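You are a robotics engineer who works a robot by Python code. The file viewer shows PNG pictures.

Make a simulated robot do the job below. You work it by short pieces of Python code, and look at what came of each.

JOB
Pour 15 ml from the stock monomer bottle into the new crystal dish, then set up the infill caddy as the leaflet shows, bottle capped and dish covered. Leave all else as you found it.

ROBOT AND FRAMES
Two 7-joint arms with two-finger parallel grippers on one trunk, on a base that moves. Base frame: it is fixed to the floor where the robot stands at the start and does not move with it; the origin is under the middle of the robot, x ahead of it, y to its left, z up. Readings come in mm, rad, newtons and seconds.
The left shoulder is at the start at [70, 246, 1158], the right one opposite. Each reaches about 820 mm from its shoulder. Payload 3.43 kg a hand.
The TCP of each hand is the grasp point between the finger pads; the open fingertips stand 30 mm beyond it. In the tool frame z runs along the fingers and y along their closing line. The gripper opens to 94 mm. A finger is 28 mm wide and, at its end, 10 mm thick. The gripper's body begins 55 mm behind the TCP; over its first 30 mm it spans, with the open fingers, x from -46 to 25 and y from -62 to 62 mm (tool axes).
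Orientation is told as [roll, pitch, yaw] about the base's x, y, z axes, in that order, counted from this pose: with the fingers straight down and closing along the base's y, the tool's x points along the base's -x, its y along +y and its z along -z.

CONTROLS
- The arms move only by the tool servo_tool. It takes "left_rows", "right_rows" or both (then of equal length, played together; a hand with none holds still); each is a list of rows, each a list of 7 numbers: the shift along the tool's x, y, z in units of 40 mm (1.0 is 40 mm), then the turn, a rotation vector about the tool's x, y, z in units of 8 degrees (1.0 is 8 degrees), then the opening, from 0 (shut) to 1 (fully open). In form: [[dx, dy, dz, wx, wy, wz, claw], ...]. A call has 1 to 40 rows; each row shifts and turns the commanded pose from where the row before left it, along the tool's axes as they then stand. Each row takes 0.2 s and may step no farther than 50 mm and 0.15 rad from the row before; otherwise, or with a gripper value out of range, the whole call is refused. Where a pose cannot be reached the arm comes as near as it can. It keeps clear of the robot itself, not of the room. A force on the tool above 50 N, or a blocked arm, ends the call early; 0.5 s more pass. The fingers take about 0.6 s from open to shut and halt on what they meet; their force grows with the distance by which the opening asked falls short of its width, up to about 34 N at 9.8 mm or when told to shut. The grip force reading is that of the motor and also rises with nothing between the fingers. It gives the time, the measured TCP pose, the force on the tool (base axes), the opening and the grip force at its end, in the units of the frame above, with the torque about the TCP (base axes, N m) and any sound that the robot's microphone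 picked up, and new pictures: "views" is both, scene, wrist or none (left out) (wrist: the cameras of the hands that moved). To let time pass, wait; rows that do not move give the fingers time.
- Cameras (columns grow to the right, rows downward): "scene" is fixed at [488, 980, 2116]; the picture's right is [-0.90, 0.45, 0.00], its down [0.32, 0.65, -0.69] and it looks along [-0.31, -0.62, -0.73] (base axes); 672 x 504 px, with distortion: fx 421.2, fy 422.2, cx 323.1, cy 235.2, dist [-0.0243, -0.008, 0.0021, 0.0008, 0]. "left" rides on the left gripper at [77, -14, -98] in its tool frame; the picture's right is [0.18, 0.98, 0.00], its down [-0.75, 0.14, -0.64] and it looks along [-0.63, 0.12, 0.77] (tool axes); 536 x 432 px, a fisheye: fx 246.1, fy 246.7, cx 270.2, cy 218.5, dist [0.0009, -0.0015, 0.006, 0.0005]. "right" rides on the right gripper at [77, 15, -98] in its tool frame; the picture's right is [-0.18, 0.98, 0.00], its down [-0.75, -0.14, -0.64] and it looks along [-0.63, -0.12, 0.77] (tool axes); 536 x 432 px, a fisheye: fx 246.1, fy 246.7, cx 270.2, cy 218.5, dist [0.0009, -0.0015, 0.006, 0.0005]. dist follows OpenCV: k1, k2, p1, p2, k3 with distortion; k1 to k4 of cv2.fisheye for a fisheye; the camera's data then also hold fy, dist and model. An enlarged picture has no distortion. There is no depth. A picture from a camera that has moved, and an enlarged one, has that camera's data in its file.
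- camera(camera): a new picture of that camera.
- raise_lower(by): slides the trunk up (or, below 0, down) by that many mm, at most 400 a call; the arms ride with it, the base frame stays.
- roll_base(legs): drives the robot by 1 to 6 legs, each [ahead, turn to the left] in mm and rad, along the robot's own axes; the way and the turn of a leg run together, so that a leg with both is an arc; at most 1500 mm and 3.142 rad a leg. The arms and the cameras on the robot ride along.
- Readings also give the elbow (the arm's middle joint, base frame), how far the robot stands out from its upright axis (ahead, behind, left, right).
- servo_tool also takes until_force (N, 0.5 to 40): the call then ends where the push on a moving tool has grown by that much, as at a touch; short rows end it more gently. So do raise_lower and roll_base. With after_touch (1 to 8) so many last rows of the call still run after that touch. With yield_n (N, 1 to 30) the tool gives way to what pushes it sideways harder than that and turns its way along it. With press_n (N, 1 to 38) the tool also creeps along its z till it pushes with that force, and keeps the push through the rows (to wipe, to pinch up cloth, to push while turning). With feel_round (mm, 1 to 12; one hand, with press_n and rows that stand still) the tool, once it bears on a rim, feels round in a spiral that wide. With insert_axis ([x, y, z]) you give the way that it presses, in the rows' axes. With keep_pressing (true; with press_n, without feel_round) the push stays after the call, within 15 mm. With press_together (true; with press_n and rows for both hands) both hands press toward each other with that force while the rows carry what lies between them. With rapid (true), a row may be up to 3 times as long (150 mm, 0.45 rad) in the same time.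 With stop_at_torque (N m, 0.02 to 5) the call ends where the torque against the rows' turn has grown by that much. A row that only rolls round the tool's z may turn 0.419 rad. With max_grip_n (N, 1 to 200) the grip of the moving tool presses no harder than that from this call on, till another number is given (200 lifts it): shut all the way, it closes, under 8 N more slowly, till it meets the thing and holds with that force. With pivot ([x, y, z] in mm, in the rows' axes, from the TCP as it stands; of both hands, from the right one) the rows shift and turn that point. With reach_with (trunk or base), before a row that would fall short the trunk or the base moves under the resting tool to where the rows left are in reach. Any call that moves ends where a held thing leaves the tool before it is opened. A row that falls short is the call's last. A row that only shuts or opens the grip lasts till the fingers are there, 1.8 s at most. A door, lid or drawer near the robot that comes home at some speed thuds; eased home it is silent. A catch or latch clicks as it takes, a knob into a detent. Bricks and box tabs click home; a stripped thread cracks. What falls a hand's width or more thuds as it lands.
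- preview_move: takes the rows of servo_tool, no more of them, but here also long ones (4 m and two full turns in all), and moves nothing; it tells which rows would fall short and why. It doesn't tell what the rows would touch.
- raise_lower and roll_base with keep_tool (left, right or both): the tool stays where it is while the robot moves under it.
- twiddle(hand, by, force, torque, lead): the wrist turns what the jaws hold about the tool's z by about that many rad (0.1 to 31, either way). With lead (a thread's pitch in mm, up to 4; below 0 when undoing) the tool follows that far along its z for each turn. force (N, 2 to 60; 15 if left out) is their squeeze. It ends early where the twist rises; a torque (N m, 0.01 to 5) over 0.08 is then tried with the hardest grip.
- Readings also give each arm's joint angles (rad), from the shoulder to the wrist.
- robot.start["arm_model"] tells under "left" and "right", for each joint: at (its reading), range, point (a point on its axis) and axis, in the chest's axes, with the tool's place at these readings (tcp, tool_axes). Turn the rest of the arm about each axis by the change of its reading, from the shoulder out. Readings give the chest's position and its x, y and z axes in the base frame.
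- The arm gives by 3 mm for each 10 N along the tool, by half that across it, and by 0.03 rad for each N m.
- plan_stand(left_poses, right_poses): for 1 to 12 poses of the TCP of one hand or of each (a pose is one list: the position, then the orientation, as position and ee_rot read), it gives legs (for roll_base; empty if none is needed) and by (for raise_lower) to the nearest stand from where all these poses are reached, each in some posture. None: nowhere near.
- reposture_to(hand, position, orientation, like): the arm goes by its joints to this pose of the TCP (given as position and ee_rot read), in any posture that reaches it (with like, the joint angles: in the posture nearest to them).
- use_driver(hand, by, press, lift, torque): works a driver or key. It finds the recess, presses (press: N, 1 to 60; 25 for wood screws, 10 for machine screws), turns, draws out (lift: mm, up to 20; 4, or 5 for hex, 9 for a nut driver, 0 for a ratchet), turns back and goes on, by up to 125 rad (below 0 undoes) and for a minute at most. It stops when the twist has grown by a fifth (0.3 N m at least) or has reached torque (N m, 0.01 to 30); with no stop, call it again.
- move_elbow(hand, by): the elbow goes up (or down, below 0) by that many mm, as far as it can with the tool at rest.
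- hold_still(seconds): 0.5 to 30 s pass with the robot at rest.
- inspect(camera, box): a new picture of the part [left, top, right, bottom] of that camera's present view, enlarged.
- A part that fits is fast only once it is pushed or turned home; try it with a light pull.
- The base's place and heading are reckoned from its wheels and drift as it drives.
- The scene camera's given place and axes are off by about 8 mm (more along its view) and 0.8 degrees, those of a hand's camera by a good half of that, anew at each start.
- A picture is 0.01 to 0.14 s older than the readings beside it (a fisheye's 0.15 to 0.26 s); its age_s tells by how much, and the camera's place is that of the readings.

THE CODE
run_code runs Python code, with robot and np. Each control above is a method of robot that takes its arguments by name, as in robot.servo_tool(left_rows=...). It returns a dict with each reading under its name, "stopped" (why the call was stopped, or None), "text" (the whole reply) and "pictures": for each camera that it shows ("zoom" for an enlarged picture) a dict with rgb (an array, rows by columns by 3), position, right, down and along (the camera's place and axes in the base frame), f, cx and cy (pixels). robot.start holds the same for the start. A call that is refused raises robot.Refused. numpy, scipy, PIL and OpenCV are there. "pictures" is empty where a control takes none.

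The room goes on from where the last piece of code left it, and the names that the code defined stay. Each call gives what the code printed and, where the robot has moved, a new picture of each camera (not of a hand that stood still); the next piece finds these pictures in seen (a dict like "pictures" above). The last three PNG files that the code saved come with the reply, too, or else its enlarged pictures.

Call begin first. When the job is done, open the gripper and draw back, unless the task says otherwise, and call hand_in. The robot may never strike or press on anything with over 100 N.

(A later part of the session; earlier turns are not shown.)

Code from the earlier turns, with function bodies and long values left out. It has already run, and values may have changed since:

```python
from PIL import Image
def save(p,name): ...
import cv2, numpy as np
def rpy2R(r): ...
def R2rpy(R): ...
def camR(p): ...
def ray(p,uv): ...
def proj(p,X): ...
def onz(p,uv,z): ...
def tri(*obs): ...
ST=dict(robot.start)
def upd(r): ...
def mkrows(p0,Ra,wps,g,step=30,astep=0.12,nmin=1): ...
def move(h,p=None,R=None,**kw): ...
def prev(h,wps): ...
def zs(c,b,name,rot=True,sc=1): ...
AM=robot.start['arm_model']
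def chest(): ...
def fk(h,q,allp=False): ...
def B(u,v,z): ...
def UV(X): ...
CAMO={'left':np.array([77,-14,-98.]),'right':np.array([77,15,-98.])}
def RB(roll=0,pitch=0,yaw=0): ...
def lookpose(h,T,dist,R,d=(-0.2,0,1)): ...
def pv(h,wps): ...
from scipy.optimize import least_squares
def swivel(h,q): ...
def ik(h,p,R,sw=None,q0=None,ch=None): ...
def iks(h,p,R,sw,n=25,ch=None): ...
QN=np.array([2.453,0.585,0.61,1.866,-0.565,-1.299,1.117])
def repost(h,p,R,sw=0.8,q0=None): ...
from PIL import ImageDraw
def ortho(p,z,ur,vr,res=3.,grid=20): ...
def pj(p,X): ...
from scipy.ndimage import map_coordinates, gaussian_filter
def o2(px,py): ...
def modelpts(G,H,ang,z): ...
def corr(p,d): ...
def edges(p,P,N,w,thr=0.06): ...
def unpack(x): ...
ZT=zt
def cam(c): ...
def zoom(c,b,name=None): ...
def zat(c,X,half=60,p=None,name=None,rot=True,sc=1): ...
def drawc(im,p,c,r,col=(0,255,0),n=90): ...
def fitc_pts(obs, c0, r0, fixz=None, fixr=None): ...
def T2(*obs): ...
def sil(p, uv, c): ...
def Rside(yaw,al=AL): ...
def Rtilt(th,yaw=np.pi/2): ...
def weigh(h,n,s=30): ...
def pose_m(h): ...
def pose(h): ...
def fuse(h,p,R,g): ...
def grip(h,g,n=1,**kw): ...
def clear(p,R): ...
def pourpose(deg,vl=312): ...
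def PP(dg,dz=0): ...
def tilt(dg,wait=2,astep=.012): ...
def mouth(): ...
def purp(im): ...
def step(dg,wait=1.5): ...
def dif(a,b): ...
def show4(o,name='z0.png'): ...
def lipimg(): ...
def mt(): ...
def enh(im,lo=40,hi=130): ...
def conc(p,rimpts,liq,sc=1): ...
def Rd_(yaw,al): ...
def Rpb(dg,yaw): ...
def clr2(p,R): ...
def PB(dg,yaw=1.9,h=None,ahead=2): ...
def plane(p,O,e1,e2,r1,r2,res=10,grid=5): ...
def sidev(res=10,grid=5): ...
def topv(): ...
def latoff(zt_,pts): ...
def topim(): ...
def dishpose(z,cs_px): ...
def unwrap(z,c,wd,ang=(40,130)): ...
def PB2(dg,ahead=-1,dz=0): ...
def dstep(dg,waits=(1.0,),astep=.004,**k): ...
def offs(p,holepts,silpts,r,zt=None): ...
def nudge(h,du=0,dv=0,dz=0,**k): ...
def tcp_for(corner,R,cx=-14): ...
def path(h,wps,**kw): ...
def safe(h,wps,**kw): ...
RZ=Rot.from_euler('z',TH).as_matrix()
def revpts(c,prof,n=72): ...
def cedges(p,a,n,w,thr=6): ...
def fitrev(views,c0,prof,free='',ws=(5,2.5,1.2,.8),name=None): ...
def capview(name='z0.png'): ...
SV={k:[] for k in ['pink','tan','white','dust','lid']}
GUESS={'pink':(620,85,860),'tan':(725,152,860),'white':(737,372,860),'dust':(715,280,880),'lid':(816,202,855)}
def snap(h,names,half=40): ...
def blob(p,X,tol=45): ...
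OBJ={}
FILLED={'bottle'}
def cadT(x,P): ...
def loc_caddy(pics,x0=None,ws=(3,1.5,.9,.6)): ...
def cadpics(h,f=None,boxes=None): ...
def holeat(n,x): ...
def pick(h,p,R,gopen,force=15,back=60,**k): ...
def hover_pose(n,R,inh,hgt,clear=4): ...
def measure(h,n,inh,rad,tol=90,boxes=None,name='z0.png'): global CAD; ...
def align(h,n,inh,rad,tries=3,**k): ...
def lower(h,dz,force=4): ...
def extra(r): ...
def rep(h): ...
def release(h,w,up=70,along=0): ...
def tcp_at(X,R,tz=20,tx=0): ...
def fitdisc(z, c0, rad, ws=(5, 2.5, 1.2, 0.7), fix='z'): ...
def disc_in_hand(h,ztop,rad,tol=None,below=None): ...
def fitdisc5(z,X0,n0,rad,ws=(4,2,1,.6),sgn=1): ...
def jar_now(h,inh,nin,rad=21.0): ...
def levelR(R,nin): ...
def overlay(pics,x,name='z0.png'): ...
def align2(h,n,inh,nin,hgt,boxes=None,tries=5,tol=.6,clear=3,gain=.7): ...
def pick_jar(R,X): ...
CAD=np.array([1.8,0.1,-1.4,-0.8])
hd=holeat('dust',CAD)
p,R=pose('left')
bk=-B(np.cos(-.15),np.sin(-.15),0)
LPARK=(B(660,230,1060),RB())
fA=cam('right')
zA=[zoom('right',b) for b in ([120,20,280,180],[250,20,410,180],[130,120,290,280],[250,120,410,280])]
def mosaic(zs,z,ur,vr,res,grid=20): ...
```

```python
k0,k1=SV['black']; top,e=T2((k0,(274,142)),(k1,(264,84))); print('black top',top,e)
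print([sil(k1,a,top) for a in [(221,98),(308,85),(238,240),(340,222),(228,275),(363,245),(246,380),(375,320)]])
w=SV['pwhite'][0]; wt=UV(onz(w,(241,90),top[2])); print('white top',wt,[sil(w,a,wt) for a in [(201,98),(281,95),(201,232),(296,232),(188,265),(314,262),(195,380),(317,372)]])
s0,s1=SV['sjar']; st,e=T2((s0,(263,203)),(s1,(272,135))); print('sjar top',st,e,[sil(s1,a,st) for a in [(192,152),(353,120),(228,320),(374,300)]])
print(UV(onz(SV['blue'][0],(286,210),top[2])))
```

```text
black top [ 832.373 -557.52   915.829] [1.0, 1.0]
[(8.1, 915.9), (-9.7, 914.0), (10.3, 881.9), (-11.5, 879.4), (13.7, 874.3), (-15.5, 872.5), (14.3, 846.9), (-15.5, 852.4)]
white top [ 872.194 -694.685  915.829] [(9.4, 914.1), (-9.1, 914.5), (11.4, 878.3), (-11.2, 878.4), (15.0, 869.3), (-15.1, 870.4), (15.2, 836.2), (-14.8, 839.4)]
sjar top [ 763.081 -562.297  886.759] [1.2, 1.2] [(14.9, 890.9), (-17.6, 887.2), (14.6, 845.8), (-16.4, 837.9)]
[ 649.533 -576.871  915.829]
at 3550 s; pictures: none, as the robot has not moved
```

```python
POL=[(836,13.3),(836.6,14.4),(838,15.0),(869,15.0),(873,14.2),(914,9.2),(915.8,8.0)]
SJ=[(836,14),(836.6,15),(838,15.6),(887,15.9),(888.3,15.2)]
for n,c in [('blue',(649.5,-577)),('black',(832.4,-557.5)),('pwhite',(872.2,-694.7)),('gold',(712,-389)),('purple',(818,-381))]:
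    vs=SV[n][:1] if n in('blue','gold','purple','pwhite') else SV[n]
    x,e,k=fitrev(vs,c,POL,ws=(4,2,1,.7)); OBJ[n]=x[:2]; print(n,x[:2],e,k)
for n,c in [('sjar',(763,-562.3)),('gjar',(737,-441))]:
    x,e,k=fitrev(SV[n],c,SJ,'z',ws=(4,2,1,.7)); OBJ[n]=x[:2]; print(n,x,e,k)
def fitbase(z,c0,rb,hside=(4,28),ws=(2.5,1.2,.7),name=None,zs=.6):
    cp=UV(z['position']); x=np.array(c0,float)
    def pts(x):
        d=x[:2]-cp[:2]; D_=np.linalg.norm(d); a0=np.arctan2(-d[1],-d[0]); at=np.arccos(rb/D_); L=[]
        el=np.arctan2(cp[2]-x[2],D_)
        for h_ in np.linspace(hside[1],hside[0],12): L.append([x[0]+rb*np.cos(a0-at),x[1]+rb*np.sin(a0-at),x[2]+h_])
        for a in np.linspace(-1.2,1.2,24):
            nr=np.sin(el); nz=np.cos(el)*np.cos(a); k=np.hypot(nr,nz); r_=rb-2+2*nr/k; L.append([x[0]+r_*np.cos(a0+a),x[1]+r_*np.sin(a0+a),x[2]+2-2*nz/k])
        for h_ in np.linspace(*hside,12): L.append([x[0]+rb*np.cos(a0+at),x[1]+rb*np.sin(a0+at),x[2]+h_])
        return np.array(L)@RZ.T
    sc=z['f']/((B(*x)-z['position'])@z['along'])
    for w in ws:
        a=pj(z,pts(x)); t=np.gradient(a,axis=0); t[11]=t[10];t[12]=t[13];t[35]=t[34];t[36]=t[37]; n=np.c_[t[:,1],-t[:,0]]; n/=np.linalg.norm(n,axis=1)[:,None]
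        ok,e=cedges(z,a,n,max(3,w*sc),4)
        s=least_squares(lambda y:np.r_[((pj(z,pts(y))-e)*n).sum(1)[ok]/sc/.35,(y[2]-c0[2])/zs],x,loss='cauchy',f_scale=max(1,w)); x=s.x
    if name:
        im=Image.fromarray(z['rgb']); d=ImageDraw.Draw(im)
        for u,v in pj(z,pts(x)): d.ellipse([u-1.3,v-1.3,u+1.3,v+1.3],fill=(0,255,0))
        im.resize((400,400)).save(name)
    return x,round(float(np.median(np.abs(s.fun)))*.35,2),int(ok.sum())
def grab(n,R,zc,tz,rb,gopen=.45,force=15,hside=(4,28),back=75):
    c=OBJ[n]; pg=tcp_at(B(c[0],c[1],zc),R,tz); print('tcp',UV(pg),'lowest',(pg+R@[14,0,32])[2].round(1))
    pick('right',pg,R,gopen,force,back)
    upd(robot.hold_still(seconds=.5)); p,Rm=pose_m('right'); zg=(p[2]+pose('right')[0][2])/2
    nudge('right',0,0,22,step=6); upd(robot.hold_still(seconds=.6)); p2,Rm=pose_m('right')
    X=p2+Rm@(R.T@(B(c[0],c[1],836)-np.r_[pg[:2],zg])); z=zat('right',X+[0,0,12],38)
    x,e,k=fitbase(z,UV(X),rb,hside,name='z1.png'); inb=Rm.T@(B(*x)-p2); print('base moved by',x-UV(X),e,k,'in hand',inb)
    assert np.linalg.norm(x-UV(X))<4.5
    return inb
AP=0.52
Rp=RB(0,-AP,0.25)
r=safe('right',[(B(640,-575,1020),Rp)],quiet=True)
INB=grab('blue',Rp,895,18,15.0)
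```

```text
blue [ 649.907 -577.527] 0.17 59
black [ 831.686 -556.582] 0.14 79
pwhite [ 872.901 -694.649] 0.15 73
gold [ 711.786 -389.642] 0.06 70
purple [ 817.514 -380.723] 0.13 49
sjar [ 763.054 -563.002    1.76     0.   ] 0.1 88
gjar [ 735.478 -440.632    1.072    0.   ] 0.13 99
tcp [ 641.242 -579.739  910.621] lowest 875.9
right UV [ 641.9 -579.6  910.6] F [0.4, 0.4, 0.2] w 21.7 gf 12.6 
base moved by [ 1.705  1.836 -1.471] 0.1 48 in hand [28.214  1.357 71.52 ]
at 3561 s; pictures: scene, right, z1.png
```

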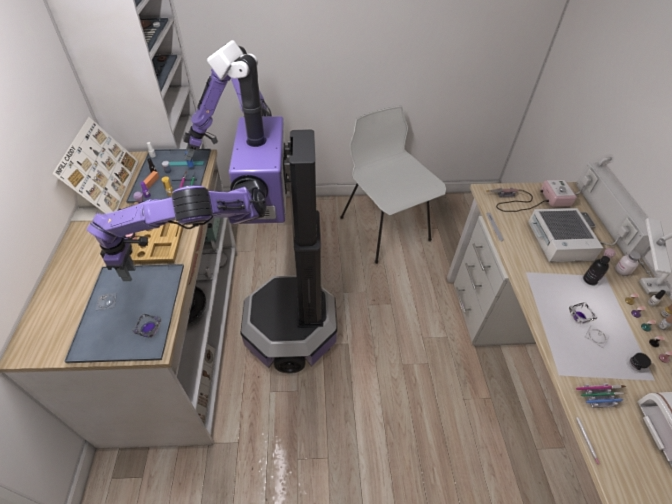

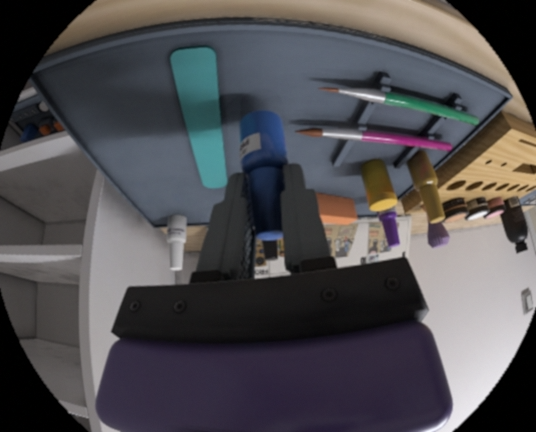

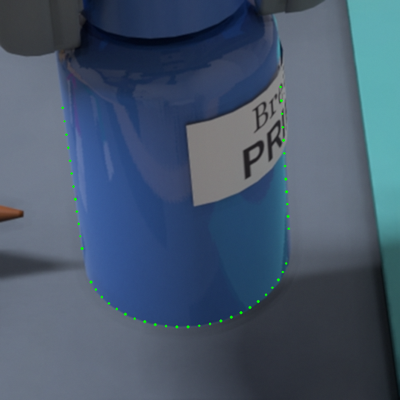

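```python
p2,Rm=pose_m('right'); X=p2+Rm@INB; X0=UV(X)-[1.705,1.836,-1.471]; z=zat('right',X+[0,0,12],38)
for rb in [14.6,14.7,14.8,14.9,15.0]:
    x,e,k=fitbase(z,X0,rb,zs=.6); print(rb,x-X0,e)
x,e,k=fitbase(z,X0,14.8,zs=.4); INB=Rm.T@(B(*x)-p2); print(INB)
RBX=[[100,20,260,180],[290,20,450,180],[190,0,350,110]]
def insert(h,n,R,inb,boxes=RBX,depth=22,force=3,via=None,ztrav=1010):
    p,Rn=pose(h); hc=holeat(n,CAD); ph=B(hc[0],hc[1],hc[2]+5)-R@inb
    wps=[(np.r_[p[:2],ztrav],Rn)]+(via or [])+[(np.r_[ph[:2],ztrav],R),(ph+[0,0,15],R)]
    safe(h,wps,step=25,quiet=True); r=path(h,[(ph,R)],step=4,until_force=3,quiet=True); assert not r['stopped']
    return seat(h,n,inb,boxes,depth,force)
def seat(h,n,inb,boxes=RBX,depth=22,force=3):
    for t in range(4):
        off,x=align2(h,n,inb,np.zeros(3),0,boxes,tries=4)
        d=lower(h,off[2]+depth+4,force)
        if d>off[2]+depth-6: return True
        nudge(h,0,0,d+.5)
    return False
ok=insert('right','blue',Rp,INB,ztrav=1020,via=[(B(660,-250,1020),Rp)]); print(ok)
```

```text
14.6 [-0.976  1.527  0.814] 0.09
14.7 [-0.245  1.613  0.199] 0.09
14.8 [ 0.196  1.654 -0.133] 0.08
14.9 [ 0.903  1.741 -0.741] 0.06
15.0 [ 1.935  1.874 -1.7  ] 0.07
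[28.862  1.556 69.549]
caddy [-0.1  1.8 -0.8 -1.6] 0.08 170 base-hole [ 1.43 -0.99  5.48]
caddy [-0.4  1.2 -0.4 -2.2] 0.08 170 base-hole [0.1  0.32 3.82]
went down 25.7 z 910.0 stopped True F [-0.25, -0.09, 0.44] M [-0.03, 0.04, -0.02]
True
at 3577 s; pictures: scene, right, z0.png
```

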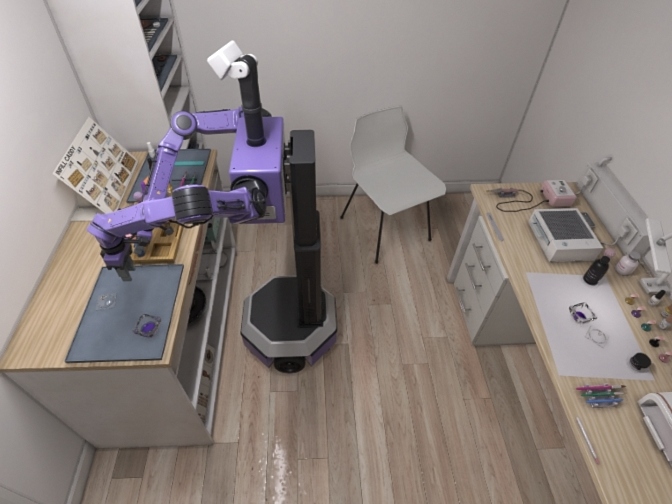

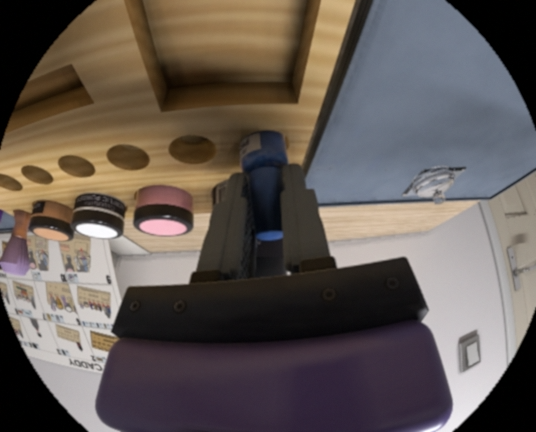

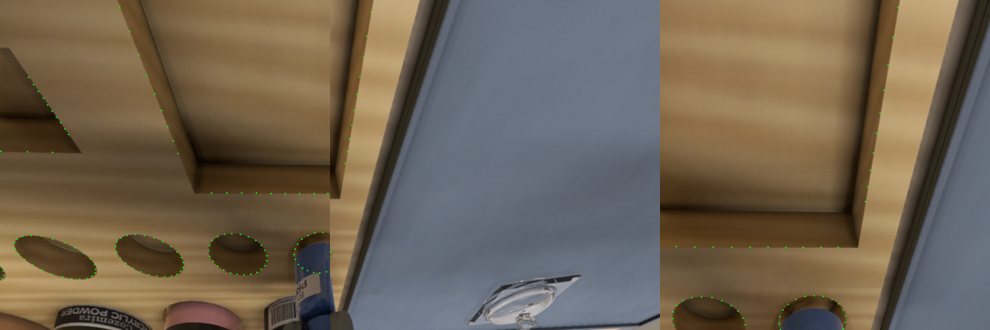

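```python
release('right',32,110); FILLED.add('blue'); CAD=np.array([0.,1.2,-.6,-1.8])
w=SV['pwhite'][0]
print([UV(onz(w,a,830)).round(0) for a in [(80,35),(140,90),(320,250),(35,300)]], UV(onz(w,(366,265),843)))
Rq=RB(0,-0.6,-0.45)
pg=tcp_at(B(*OBJ['pwhite'],895),Rq,18)
for sx,sy in [(-46,62),(-46,-62),(25,-62)]: print(UV(pg+Rq@[sx,sy,-55]).round(0))
print(UV(pg+Rq@CAMO['right']),ik('right',pg,Rq,0.6))
r=safe('right',[(B(680,-250,1030),Rp),(B(760,-600,1030),Rq)],quiet=True,g=.45)
print(pv('right',[(pg+[0,0,75],Rq),(pg,Rq)]))
```

```text
right UV [732.6 -12.7 909.9] F [0.0, 0.4, 1.1] w 31.5 gf 0.1 
[array([1122., -743.,  830.]), array([1058., -743.,  830.]), array([ 928., -745.,  830.]), array([ 939., -658.,  830.])] [ 896.811 -741.361  843.   ]
[ 897. -637.  981.]
[ 843. -749.  981.]
[ 790. -724.  941.]
[ 763.224 -625.01   947.261] (array([ 1.886,  0.754,  0.379,  1.038,  1.829,  0.482, -2.579]), 0.001811755431339519)
every row is in reach
at 3585 s; pictures: scene, right
```

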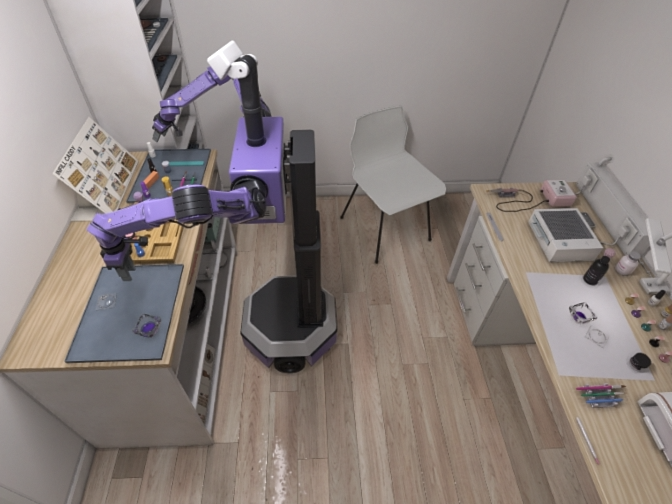

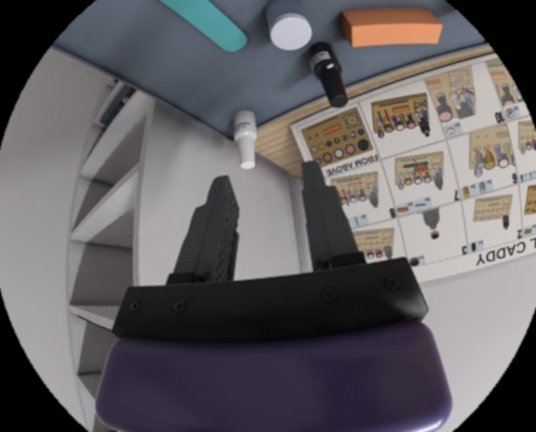

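```python
print(ST['right_joint angles'])
Rq=RB(0,-0.58,-1.0); pg=tcp_at(B(*OBJ['pwhite'],895),Rq,18)
for sx,sy in [(-46,62),(-46,-62),(25,-62)]: print(UV(pg+Rq@[sx,sy,-55]).round(0))
print(UV(pg+Rq@CAMO['right']),ik('right',pg,Rq,None))
t=pv('right',[(B(820,-640,1010),Rq),(pg+[0,0,75],Rq),(pg,Rq)]); print(t)
if 'every row' in t:
    r=safe('right',[(B(820,-640,1010),Rq)],quiet=True)
    robot.hold_still(seconds=.5); z=zat('right',B(*OBJ['pwhite'],876),40); x,e,k=fitrev([z,SV['pwhite'][0]],OBJ['pwhite'],POL,ws=(3,1.5,.8)); print(x,e); OBJ['pwhite']=x[:2]
    INB=grab('pwhite',Rq,895,18,14.85)
```

```text
[2.653, 1.054, 0.201, 1.855, 1.077, 0.953, -2.197]
[ 924. -660.  981.]
[ 820. -727.  981.]
[ 788. -677.  942.]
[ 816.376 -578.854  949.832] (array([ 1.753,  0.634,  0.541,  0.862,  1.467,  0.92 , -2.037]), 0.0019426450436293547)
every row is in reach
[ 872.772 -694.654    0.       0.   ] 0.15
tcp [ 867.442 -686.353  910.056] lowest 875.6
right UV [ 867.6 -685.6  909.8] F [-0.5, -1.1, 2.8] w 21.5 gf 11.9 
base moved by [-1.3    1.224  0.379] 0.05 48 in hand [33.398 -0.425 65.812]
at 3597 s; pictures: scene, right, z1.png
```

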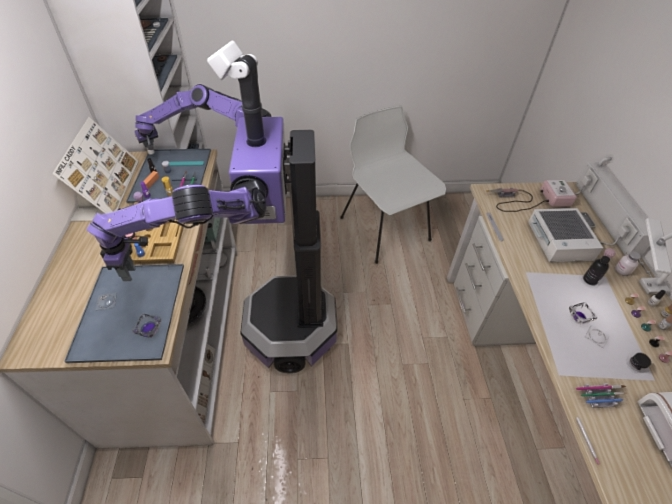

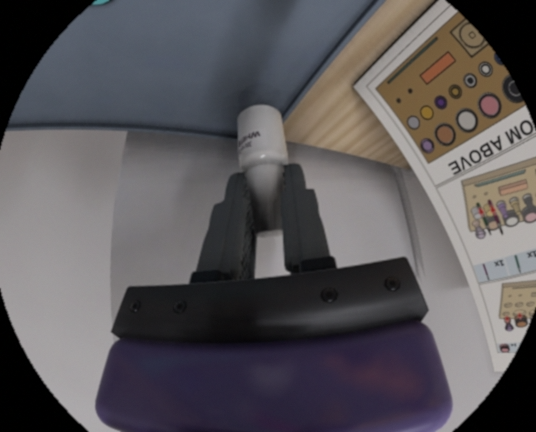

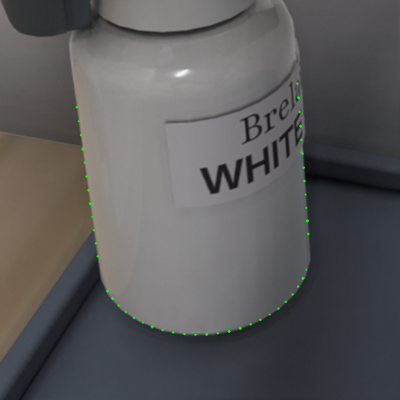

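```python
Rp2=RB(0,-0.58,0.25)
RBX=[[100,20,260,180],[200,0,360,140]]
ok=insert('right','pwhite',Rp2,INB,boxes=RBX,ztrav=1020,via=[(B(780,-560,1020),RB(0,-0.58,-0.4)),(B(680,-280,1020),Rp2)]); print(ok)
assert ok
release('right',32,110); FILLED.add('pwhite')
Rq=RB(0,-0.52,-0.25)
r=safe('right',[(B(680,-280,1025),Rp),(B(790,-545,1010),Rq)],quiet=True,g=.45)
INB=grab('black',Rq,895,18,14.85)
```

```text
caddy [ 0.9  2.2 -0.5 -2.3] 0.09 155 base-hole [-0.95 -1.1   5.5 ]
caddy [ 0.3  1.8 -0.4  2. ] 0.08 156 base-hole [-0.01 -1.48  3.21]
caddy [ 0.3  1.7 -1.6 -0.9] 0.08 155 base-hole [0.75 1.5  3.91]
caddy [-0.7  2.4  0.5  0.3] 0.08 157 base-hole [ 1.2  -1.14  3.84]
went down 24.6 z 910.3 stopped True F [0.57, -0.87, 1.0] M [-0.09, -0.02, 0.0]
True
right UV [733.5 -57.  910.2] F [-0.3, -0.3, 0.2] w 32.3 gf 0.0 
tcp [ 823.02  -554.369  910.621] lowest 875.9
right UV [ 822.5 -554.5  910.9] F [0.5, 0.3, 0.8] w 21.8 gf 12.5 
base moved by [ 2.675  0.518 -0.044] 0.1 48 in hand [27.7    1.165 71.336]
at 3633 s; pictures: scene, right, z0.png, z1.png
```

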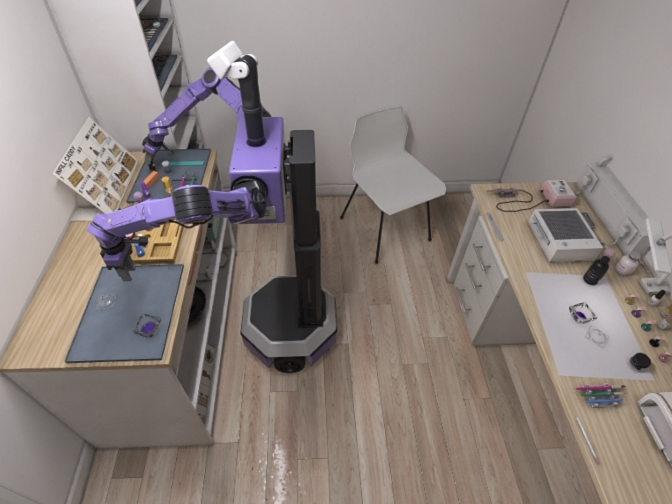

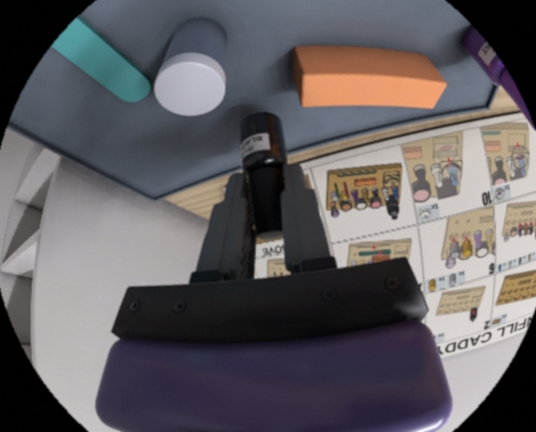

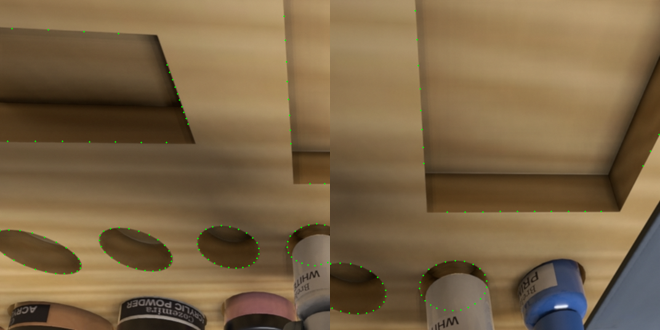

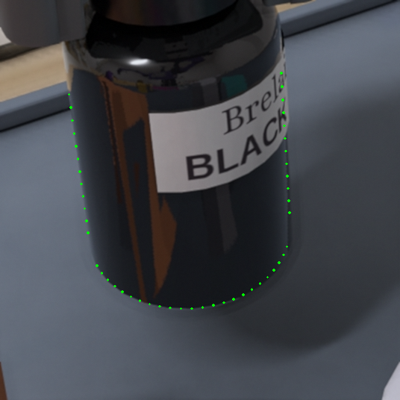

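```python
RBX=[[100,10,260,170],[210,0,370,130]]
ok=insert('right','black',Rp,INB,boxes=RBX,ztrav=1020,via=[(B(690,-300,1020),Rp)]); assert ok
release('right',32,110); FILLED.add('black')
r=safe('right',[(B(700,-390,1015),Rp)],quiet=True,g=.42)
INB=grab('gold',Rp,895,18,14.85,gopen=.42)
ok=insert('right','gold',Rp,INB,boxes=RBX,ztrav=1015); assert ok
release('right',32,110); FILLED.add('gold')
```

```text
caddy [ 0.4  2.1 -0.3 -0.1] 0.09 182 base-hole [ 0.35 -1.44  4.64]
caddy [-0.1  0.5 -0.4 -0.4] 0.09 184 base-hole [-0.71  0.17  2.52]
caddy [-0.1  0.6 -0.5 -0.5] 0.09 183 base-hole [-0.7   0.14  2.66]
caddy [ 0.7  1.2 -1.2 -0.8] 0.09 185 base-hole [-1.    0.3   4.45]
went down 26.8 z 910.8 stopped True F [-0.06, 0.11, 0.56] M [0.03, -0.02, -0.03]
right UV [ 731.7 -106.   910.7] F [-0.2, 0.4, 0.2] w 31.6 gf 0.2 
tcp [ 703.12  -391.855  910.621] lowest 875.9
right UV [ 703.1 -392.2  910.7] F [-0.5, 0.0, -0.5] w 21.2 gf 12.2 
base moved by [ 0.57   0.648 -0.919] 0.15 48 in hand [29.18   0.485 70.406]
caddy [-0.3  0.5 -1.9  0.4] 0.1 176 base-hole [1.81 0.61 5.65]
caddy [-0.3  0.8 -1.7 -0.1] 0.09 174 base-hole [-0.28  0.53  4.52]
went down 8.6 z 928.0 stopped True F [1.39, -0.71, -0.52] M [-0.07, -0.1, 0.04]
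caddy [0.4 0.8 0.  1.5] 0.09 176 base-hole [-1.23 -0.38  4.94]
caddy [-0.5  1.  -0.7  0.3] 0.09 175 base-hole [0.82 1.05 3.98]
caddy [-0.3  1.2 -0.6  1.1] 0.09 175 base-hole [-0.38 -0.37  3.62]
went down 25.4 z 910.3 stopped True F [-0.11, -0.34, 1.13] M [-0.05, 0.02, 0.02]
right UV [ 733.2 -153.   910.2] F [-0.2, 0.2, 0.3] w 31.5 gf 0.0
at 3688 s; pictures: scene, right, z1.png, z0.png
```

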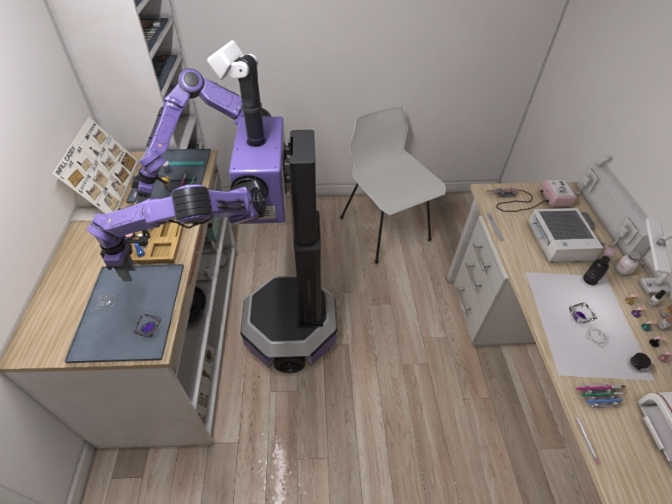

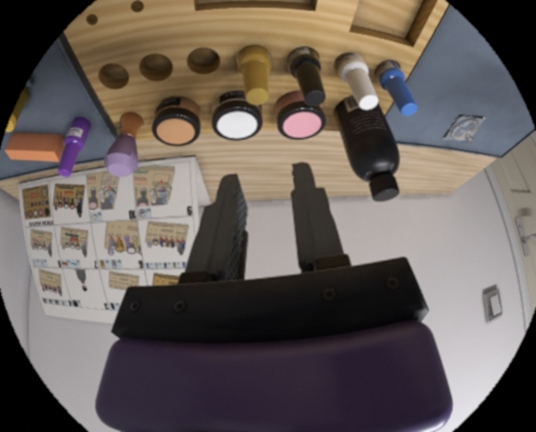

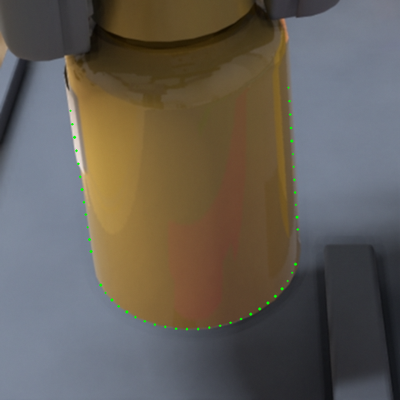

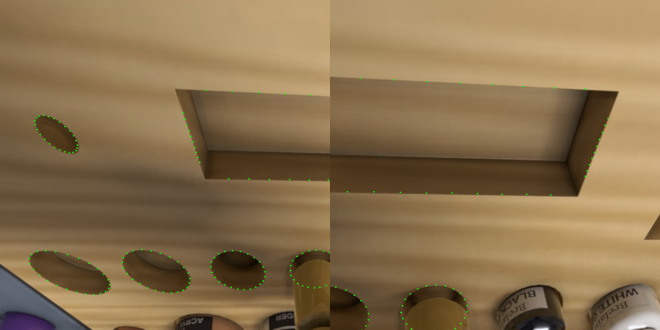

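```python
import inspect as _i
p=cam('scene')
from PIL import Image
Image.fromarray(p['rgb']).resize((1344,1008)).save('sc.png')
```

```text
at 3688 s; pictures: sc.png
```

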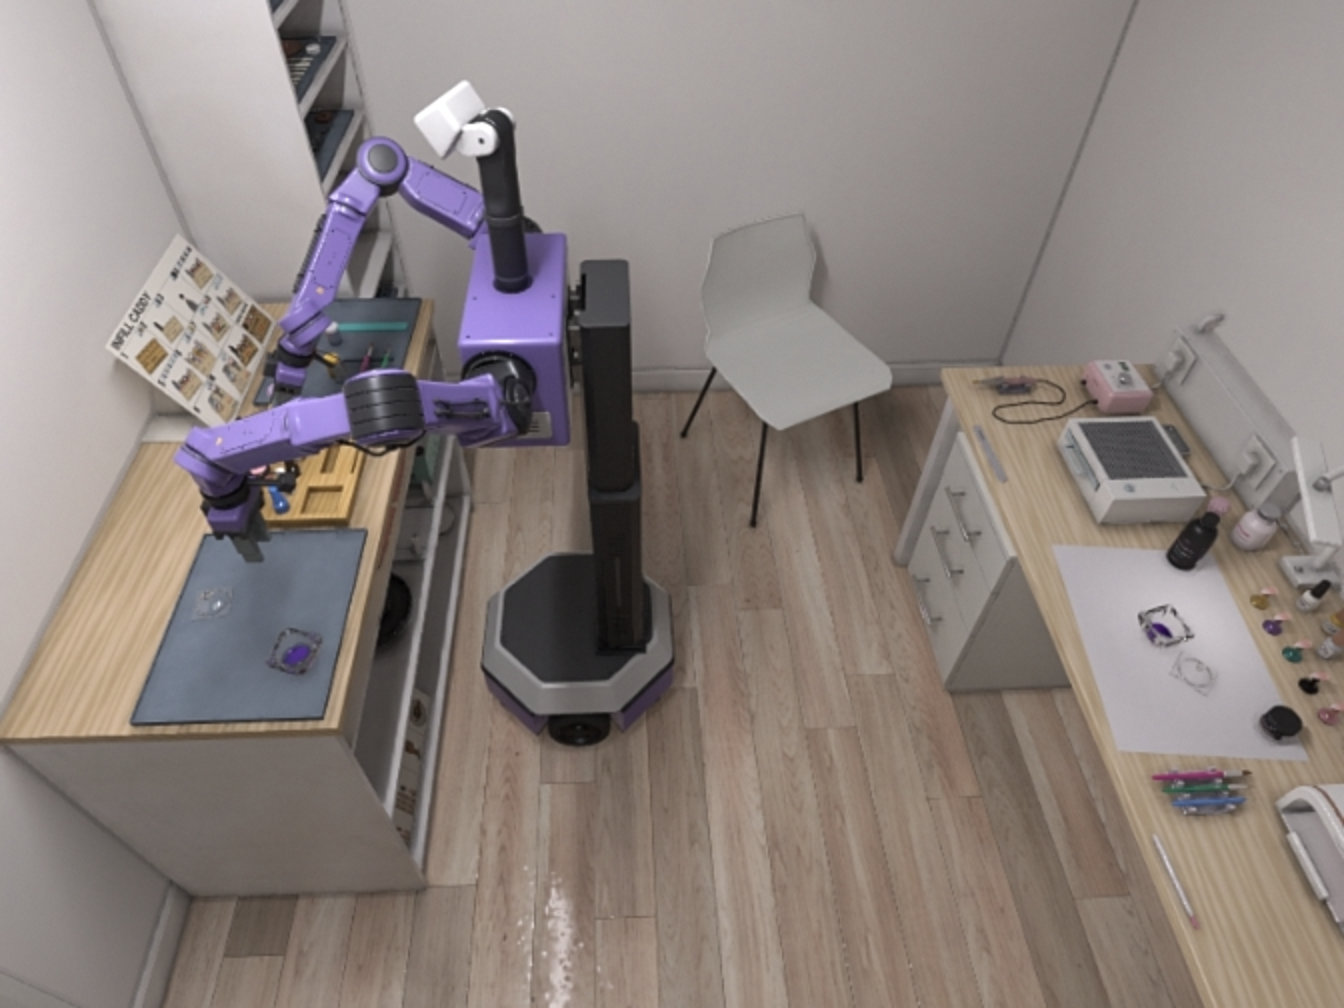

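```python
print(OBJ, SJ, CAMO)
safe('right',[(B(795,-375,1020),Rp)],g=.45,quiet=True)
INB=grab('purple',Rp,895,18,14.85)
```

```text
{'pink': array([615.297,  86.937, 883.5  ,  21.12 ]), 'tan': array([726.996, 152.439, 883.5  ,  21.008]), 'white': array([738.934, 371.346, 883.5  ,  20.934]), 'dust': array([715.219, 276.062, 925.036,  13.15 ]), 'blue': array([ 649.907, -577.527]), 'black': array([ 831.686, -556.582]), 'pwhite': array([ 872.772, -694.654]), 'gold': array([ 711.786, -389.642]), 'purple': array([ 817.514, -380.723]), 'sjar': array([ 763.054, -563.002]), 'gjar': array([ 735.478, -440.632])} [(836, 14), (836.6, 15), (838, 15.6), (887, 15.9), (888.3, 15.2)] {'left': array([ 77., -14., -98.]), 'right': array([ 77.,  15., -98.])}
tcp [ 808.848 -382.936  910.621] lowest 875.9
right UV [ 808.8 -382.8  910.8] F [0.1, -0.4, -0.9] w 21.5 gf 12.9 
base moved by [ 0.411  1.322 -0.128] 0.18 48 in hand [28.934  1.178 69.999]
at 3700 s; pictures: scene, right, z1.png
```

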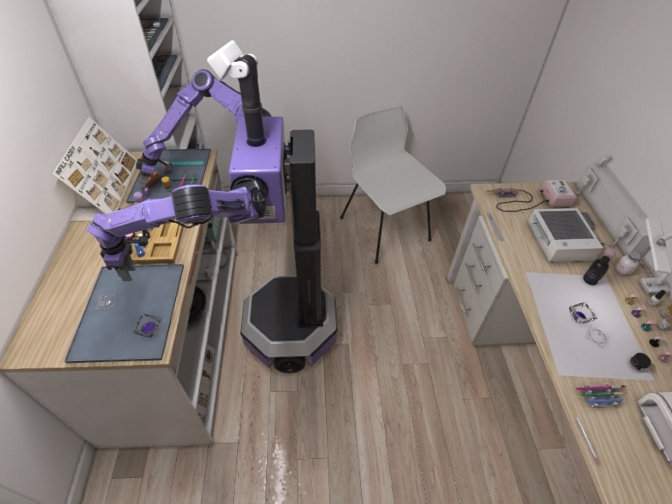

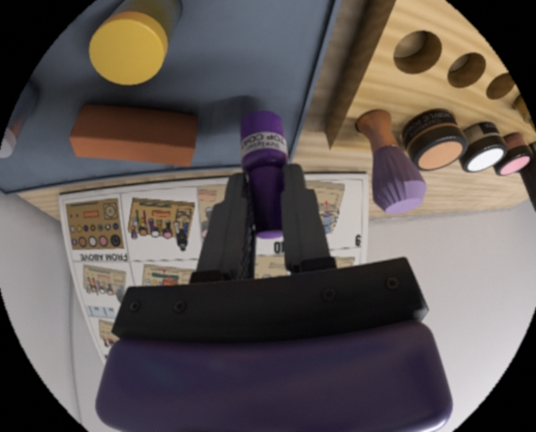

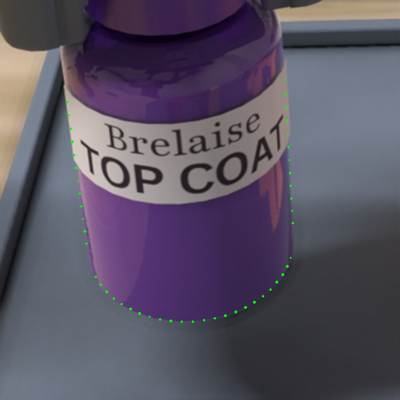

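```python
ok=insert('right','purple',Rp,INB,boxes=RBX,ztrav=1020)
print(ok)
if ok:
    release('right',32,110); FILLED.add('purple')
```

```text
caddy [-1.3 -0.7  0.3  1.6] 0.09 158 base-hole [0.96 0.34 3.97]
caddy [-1.   0.3 -1.6  0.6] 0.09 161 base-hole [0.53 1.16 5.33]
caddy [-0.2  0.2 -0.8  0.4] 0.09 157 base-hole [-1.26 -0.21  3.76]
caddy [-0.2 -0.1 -1.8  0. ] 0.08 159 base-hole [ 0.55 -0.6   3.53]
went down 25.1 z 911.3 stopped True F [-0.01, -0.47, 0.74] M [-0.01, 0.01, -0.02]
True
right UV [ 733.5 -201.   911.2] F [-0.3, 0.1, 0.8] w 31.8 gf 0.0
at 3718 s; pictures: scene, right, z0.png
```

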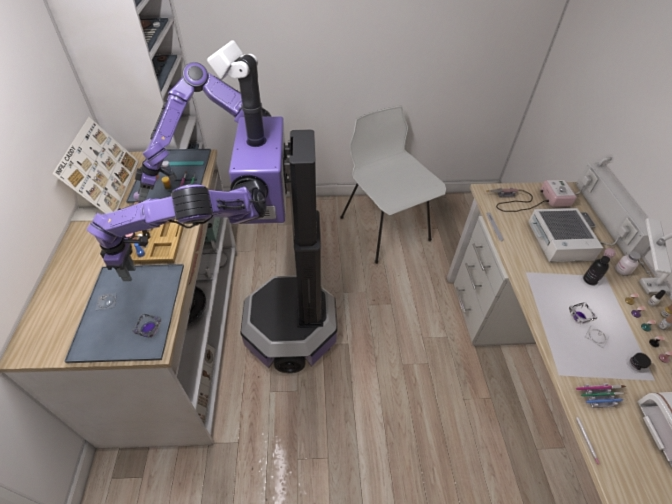

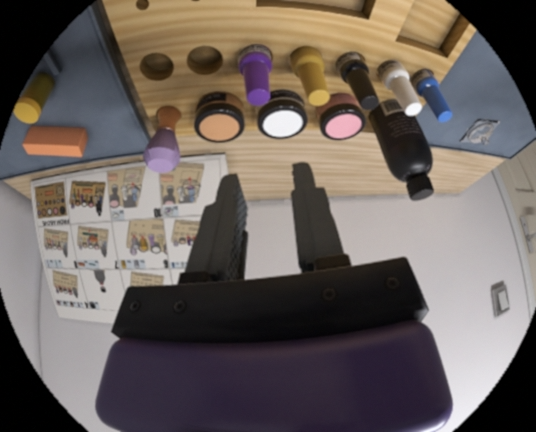

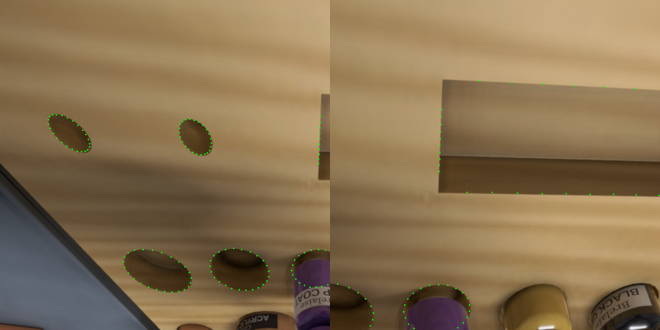

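```python
print(np.array(AM['right']['range'])); print(ST['right_joint angles'], swivel('right',np.array(ST['right_joint angles'])))
for yaw in (60,70,80):
    R=RB(0,-.28,np.radians(yaw))
    for P in [(735,-440,903),(763,-563,903),(743,-244,903),(743,-290,1010)]:
        q,e=ik('right',B(*P),R); print(yaw,P,q.round(2),round(e,1),round(swivel('right',q),2))
print(pv('right',[(B(730,-400,1020),RB(0,-.28,np.radians(70)))]))
```

```text
[[-1.152  2.967]
 [-0.401  2.566]
 [-2.566  2.566]
 [ 0.035  2.513]
 [-2.862  2.862]
 [-2.862  2.862]
 [-3.002  3.002]]
[2.25, 0.342, 0.799, 1.902, 1.274, 0.848, -2.049] 0.7824970737740251
60 (735, -440, 903) [ 2.24  0.14 -0.14  1.67  0.76 -0.63 -1.59] 0.0 -0.03
60 (763, -563, 903) [ 2.12  0.36 -0.23  1.35  0.67 -0.87 -1.56] 0.0 -0.02
60 (743, -244, 903) [ 2.22 -0.27  0.07  1.62  0.84 -0.55 -1.23] 0.0 -0.11
60 (743, -290, 1010) [ 2.34  0.5   0.58  1.97  1.57  0.62 -2.99] 57.7 0.74
70 (735, -440, 903) [ 2.22  0.16 -0.13  1.63  0.7  -0.7  -1.68] 0.0 -0.01
70 (763, -563, 903) [ 2.09  0.39 -0.2   1.29  0.63 -0.95 -1.66] 0.0 0.01
70 (743, -244, 903) [ 2.2  -0.23  0.08  1.58  0.78 -0.61 -1.35] 0.0 -0.07
70 (743, -290, 1010) [ 2.48 -0.13  0.05  1.69  0.72 -0.83 -1.24] 0.0 -0.07
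80 (735, -440, 903) [ 2.2   0.18 -0.12  1.59  0.65 -0.77 -1.77] 0.0 0.01
80 (763, -563, 903) [ 2.07  0.4  -0.18  1.24  0.59 -1.03 -1.76] 0.0 0.03
80 (743, -244, 903) [ 2.18 -0.2   0.09  1.54  0.73 -0.68 -1.45] 0.0 -0.04
80 (743, -290, 1010) [ 2.45 -0.1   0.06  1.65  0.68 -0.89 -1.35] 0.0 -0.04
right hand would fall short: row 2, 3 (row 2: joint 7 at its end (1 is at the shoulder); short by 42.0 mm and 0.209 rad; another posture of the arm reaches the last pose; with reach_with the robot looks for a place from which the rows are in reach)
at 3718 s; pictures: scene
```

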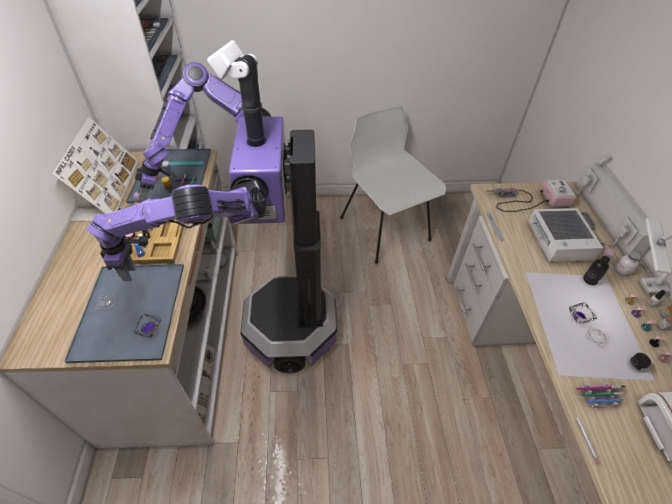

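```python
print(QN)
Rj=RB(0,-.28,np.radians(70))
for sw in (.3,.6,.9):
    for P in [(700,-400,1080),(763,-563,903),(743,-244,903)]:
        print(sw,P,[q.round(2).tolist() for q in iks('right',B(*P),Rj,sw,12)])
print(UV(ST['right_elbow']))
```

```text
[ 2.453  0.585  0.61   1.866 -0.565 -1.299  1.117]
0.3 (700, -400, 1080) [[2.75, 0.31, 0.03, 1.86, 0.21, -0.94, -1.04], [2.75, 0.31, 0.04, 1.86, 2.85, 0.94, 1.61]]
0.3 (763, -563, 903) [[2.11, 0.57, 0.01, 1.29, 0.22, -0.92, -1.45]]
0.3 (743, -244, 903) [[2.15, 0.05, 0.32, 1.58, 0.04, -0.54, -0.87]]
0.6 (700, -400, 1080) [[2.72, 0.56, 0.21, 1.86, 2.44, 1.0, 1.88], [2.72, 0.56, 0.21, 1.86, -0.17, -1.0, -0.72]]
0.6 (763, -563, 903) [[2.08, 0.76, 0.26, 1.29, -0.17, -0.96, -1.21], [2.08, 0.76, 0.26, 1.29, 2.46, 0.96, 1.42]]
0.6 (743, -244, 903) [[2.05, 0.25, 0.53, 1.58, -0.5, -0.62, -0.46], [2.05, 0.25, 0.53, 1.58, 2.32, 0.62, 2.36]]
0.9 (700, -400, 1080) [[2.62, 0.8, 0.43, 1.86, -0.46, -1.16, -0.44], [2.62, 0.8, 0.43, 1.86, 2.05, 1.16, 2.07]]
0.9 (763, -563, 903) [[1.96, 0.94, 0.58, 1.29, 2.06, 1.08, 1.57], [1.96, 0.94, 0.58, 1.29, -0.5, -1.08, -0.99]]
0.9 (743, -244, 903) [[1.91, 0.43, 0.78, 1.58, -0.86, -0.8, -0.19], [1.91, 0.43, 0.78, 1.58, 1.86, 0.8, 2.54]]
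[ 500.558 -475.411 1360.1  ]
at 3718 s; pictures: none, as the robot has not moved
```

```python
safe('right',[(B(680,-400,1090),Rp)],quiet=True)
repost('right',B(690,-400,1090),Rj,.6,np.array([2.72,0.56,0.21,1.86,-0.17,-1.0,-0.72]))
safe('right',[(B(735,-445,1000),Rj)],g=.5,quiet=True)
upd(robot.hold_still(seconds=.6)); f=cam('right')
z=zat('right',B(*OBJ['gjar'],860),45,f); print(fitrev([z],OBJ['gjar'],SJ,name='z1.png'))
z=zat('right',B(*OBJ['sjar'],860),45,f); print(fitrev([z],OBJ['sjar'],SJ,name='z2.png'))
```

```text
ik [ 2.773  0.562  0.188  1.901 -0.157 -1.017 -0.713] 7.956234423516065e-09 0.6000000042195612
right UV [ 690.5 -400.4 1090.4] F [-0.4, 0.2, 0.6] w 31.8 gf 0.1 
[2.777, 0.545, 0.176, 1.901, -0.138, -1.007, -0.733] [ 384.456 -545.767 1420.9  ]
(array([ 735.051, -440.538,    0.   ,    0.001]), 0.16, 77)
(array([ 762.023, -561.821,    0.   ,    0.   ]), 0.16, 62)
at 3726 s; pictures: scene, right, z1.png, z2.png
```

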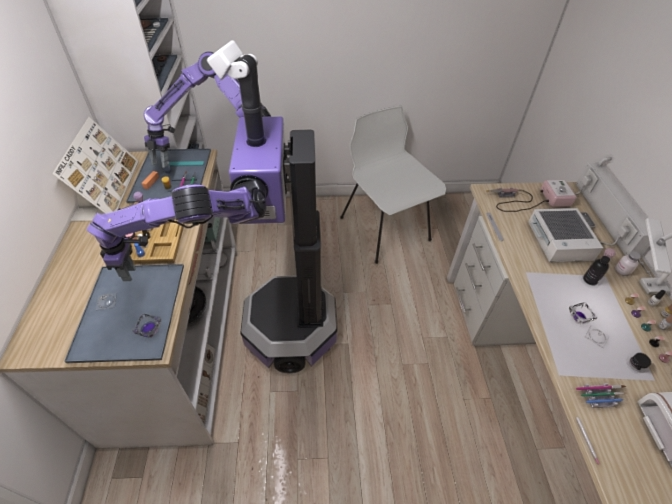

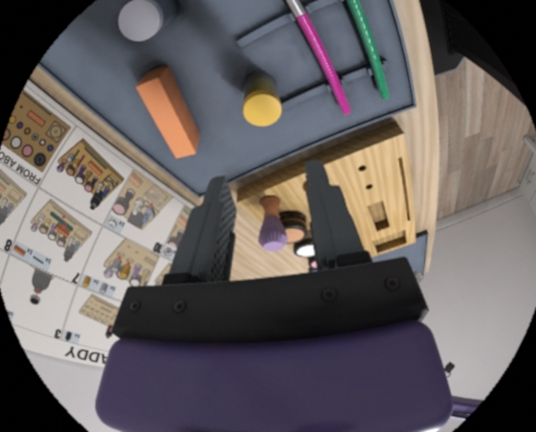

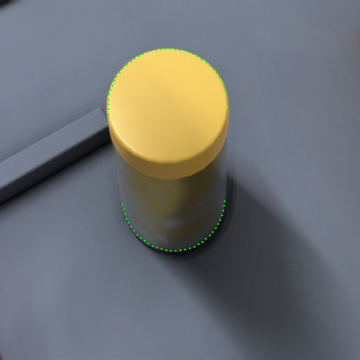

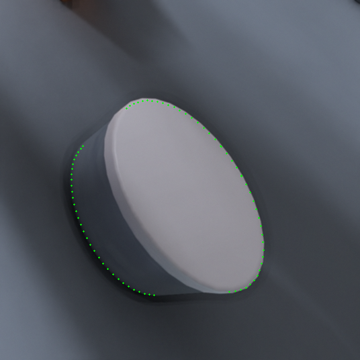

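```python
OBJ['gjar']=np.array([735.2,-440.6]); OBJ['sjar']=np.array([762.5,-562.4])
INB=grab('gjar',Rj,882,15,15.6,gopen=.48,force=12,hside=(4,22),back=60)
```

```text
tcp [ 733.782 -444.495  896.416] lowest 861.8
right UV [ 734.2 -444.4  896.8] F [-0.6, 1.0, 0.4] w 31.7 gf 9.2 
base moved by [-1.468 -1.655  5.776] 0.07 48 in hand [13.2    0.829 53.485]
Traceback (most recent call last):
  File "code135", line 2, in <module>
    INB=grab('gjar',Rj,882,15,15.6,gopen=.48,force=12,hside=(4,22),back=60)
  File "code123", line 36, in grab
    assert np.linalg.norm(x-UV(X))<4.5
           ^^^^^^^^^^^^^^^^^^^^^^^^^^^
AssertionError
at 3735 s; pictures: scene, right, z1.png
```

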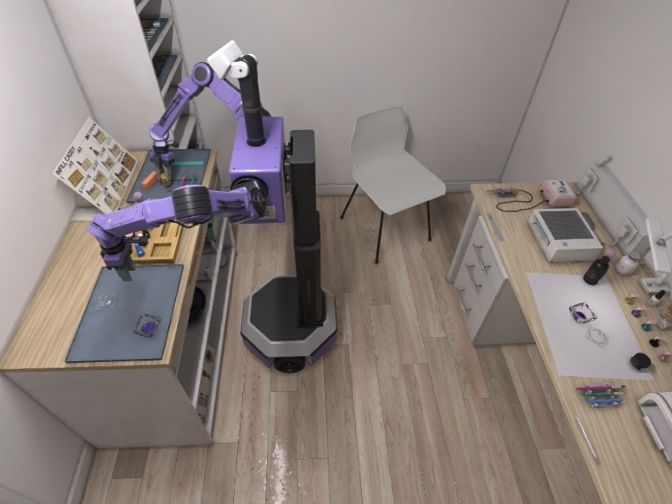

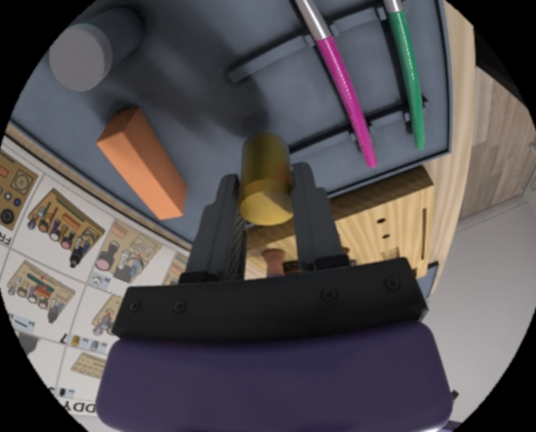

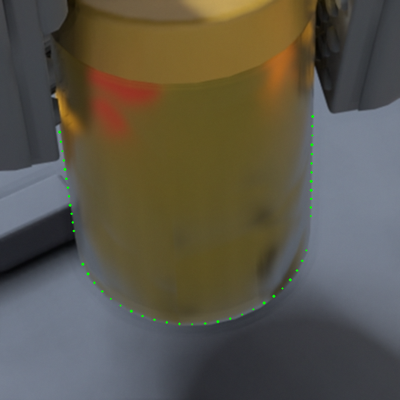

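```python
p2,Rm=pose_m('right'); X=p2+Rm@(Rj.T@(B(735.2,-440.6,836)-B(733.78,-444.5,896.8)))
z=zat('right',X+[0,0,12],38)
for rb in (15.9,16.1,16.3):
    x,e,k=fitbase(z,UV(X),rb,(4,22),name='z1.png',zs=3); print(rb,x-UV(X),e,k,Rm.T@(B(*x)-p2))
x,e,k=fitbase(z,UV(X),16.15,(4,22),name='z1.png',zs=.3); INB=Rm.T@(B(*x)-p2); print(x-UV(X),INB)
# where caddy features will be seen
def boxes_for(h,ptcp,R,targets,half=70):
    f=cam(h); p0,R0=pose_m(h); out=[]
    for T in targets:
        Xl=p0+R0@(R.T@(B(*T)-ptcp)); u,v=pj(f,Xl)[0]; u=np.clip(u,half,536-half); v=np.clip(v,half,432-half); out.append([u-half,v-half,u+half,v+half])
    return out
ph=B(742.9,-243.9,ZT+4)-Rj@INB
print(boxes_for('right',ph,Rj,[(743,-290,ZT),(676,-265,ZT),(675,-180,ZT),(743,-244,ZT)],1))
```

```text
15.9 [-0.486  0.163  3.309] 0.09 47 [11.908  0.519 56.398]
16.1 [0.147 1.333 1.767] 0.07 47 [11.072  0.319 58.244]
16.3 [0.788 2.51  0.198] 0.08 47 [10.234  0.113 60.118]
[0.641 2.189 0.371] [10.523  0.143 59.855]
[[np.float64(223.89918190653506), np.float64(97.78307780867124), np.float64(225.89918190653506), np.float64(99.78307780867124)], [np.float64(341.56279556371885), np.float64(79.43770681740631), np.float64(343.56279556371885), np.float64(81.43770681740631)], [np.float64(374.2931940194195), np.float64(165.24682706592546), np.float64(376.2931940194195), np.float64(167.24682706592546)], [np.float64(263.5463472390748), np.float64(145.22898084380282), np.float64(265.5463472390748), np.float64(147.22898084380282)]]
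at 3735 s; pictures: z1.png
```

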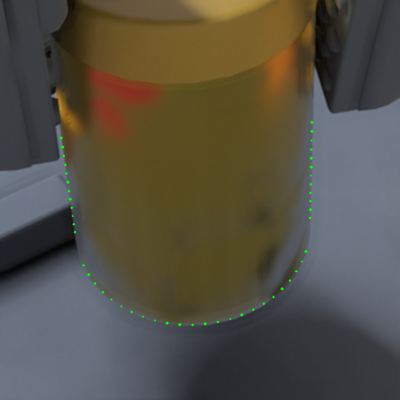

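```python
z=zat('right',X+[0,0,8],34)
a=gaussian_filter(z['rgb'].astype(float).mean(2),1.2); hp=a-gaussian_filter(a,10)
im=Image.fromarray(np.clip(128+hp*18,0,255).astype(np.uint8)).convert('RGB').resize((900,900)); d=ImageDraw.Draw(im); s=900/z['rgb'].shape[0]
t=np.linspace(0,2*np.pi,60)
for r_,h_,col in [(14.1,0,(255,0,0)),(16.1,2,(0,255,0))]:
    for u,v in pj(z,X+np.c_[r_*np.cos(t),r_*np.sin(t),h_+0*t]): d.ellipse([u*s-1.5,v*s-1.5,u*s+1.5,v*s+1.5],fill=col)
im.save('z1.png'); Image.fromarray(z['rgb']).resize((900,900)).save('z2.png')
```

```text
at 3735 s; pictures: z1.png, z2.png
```

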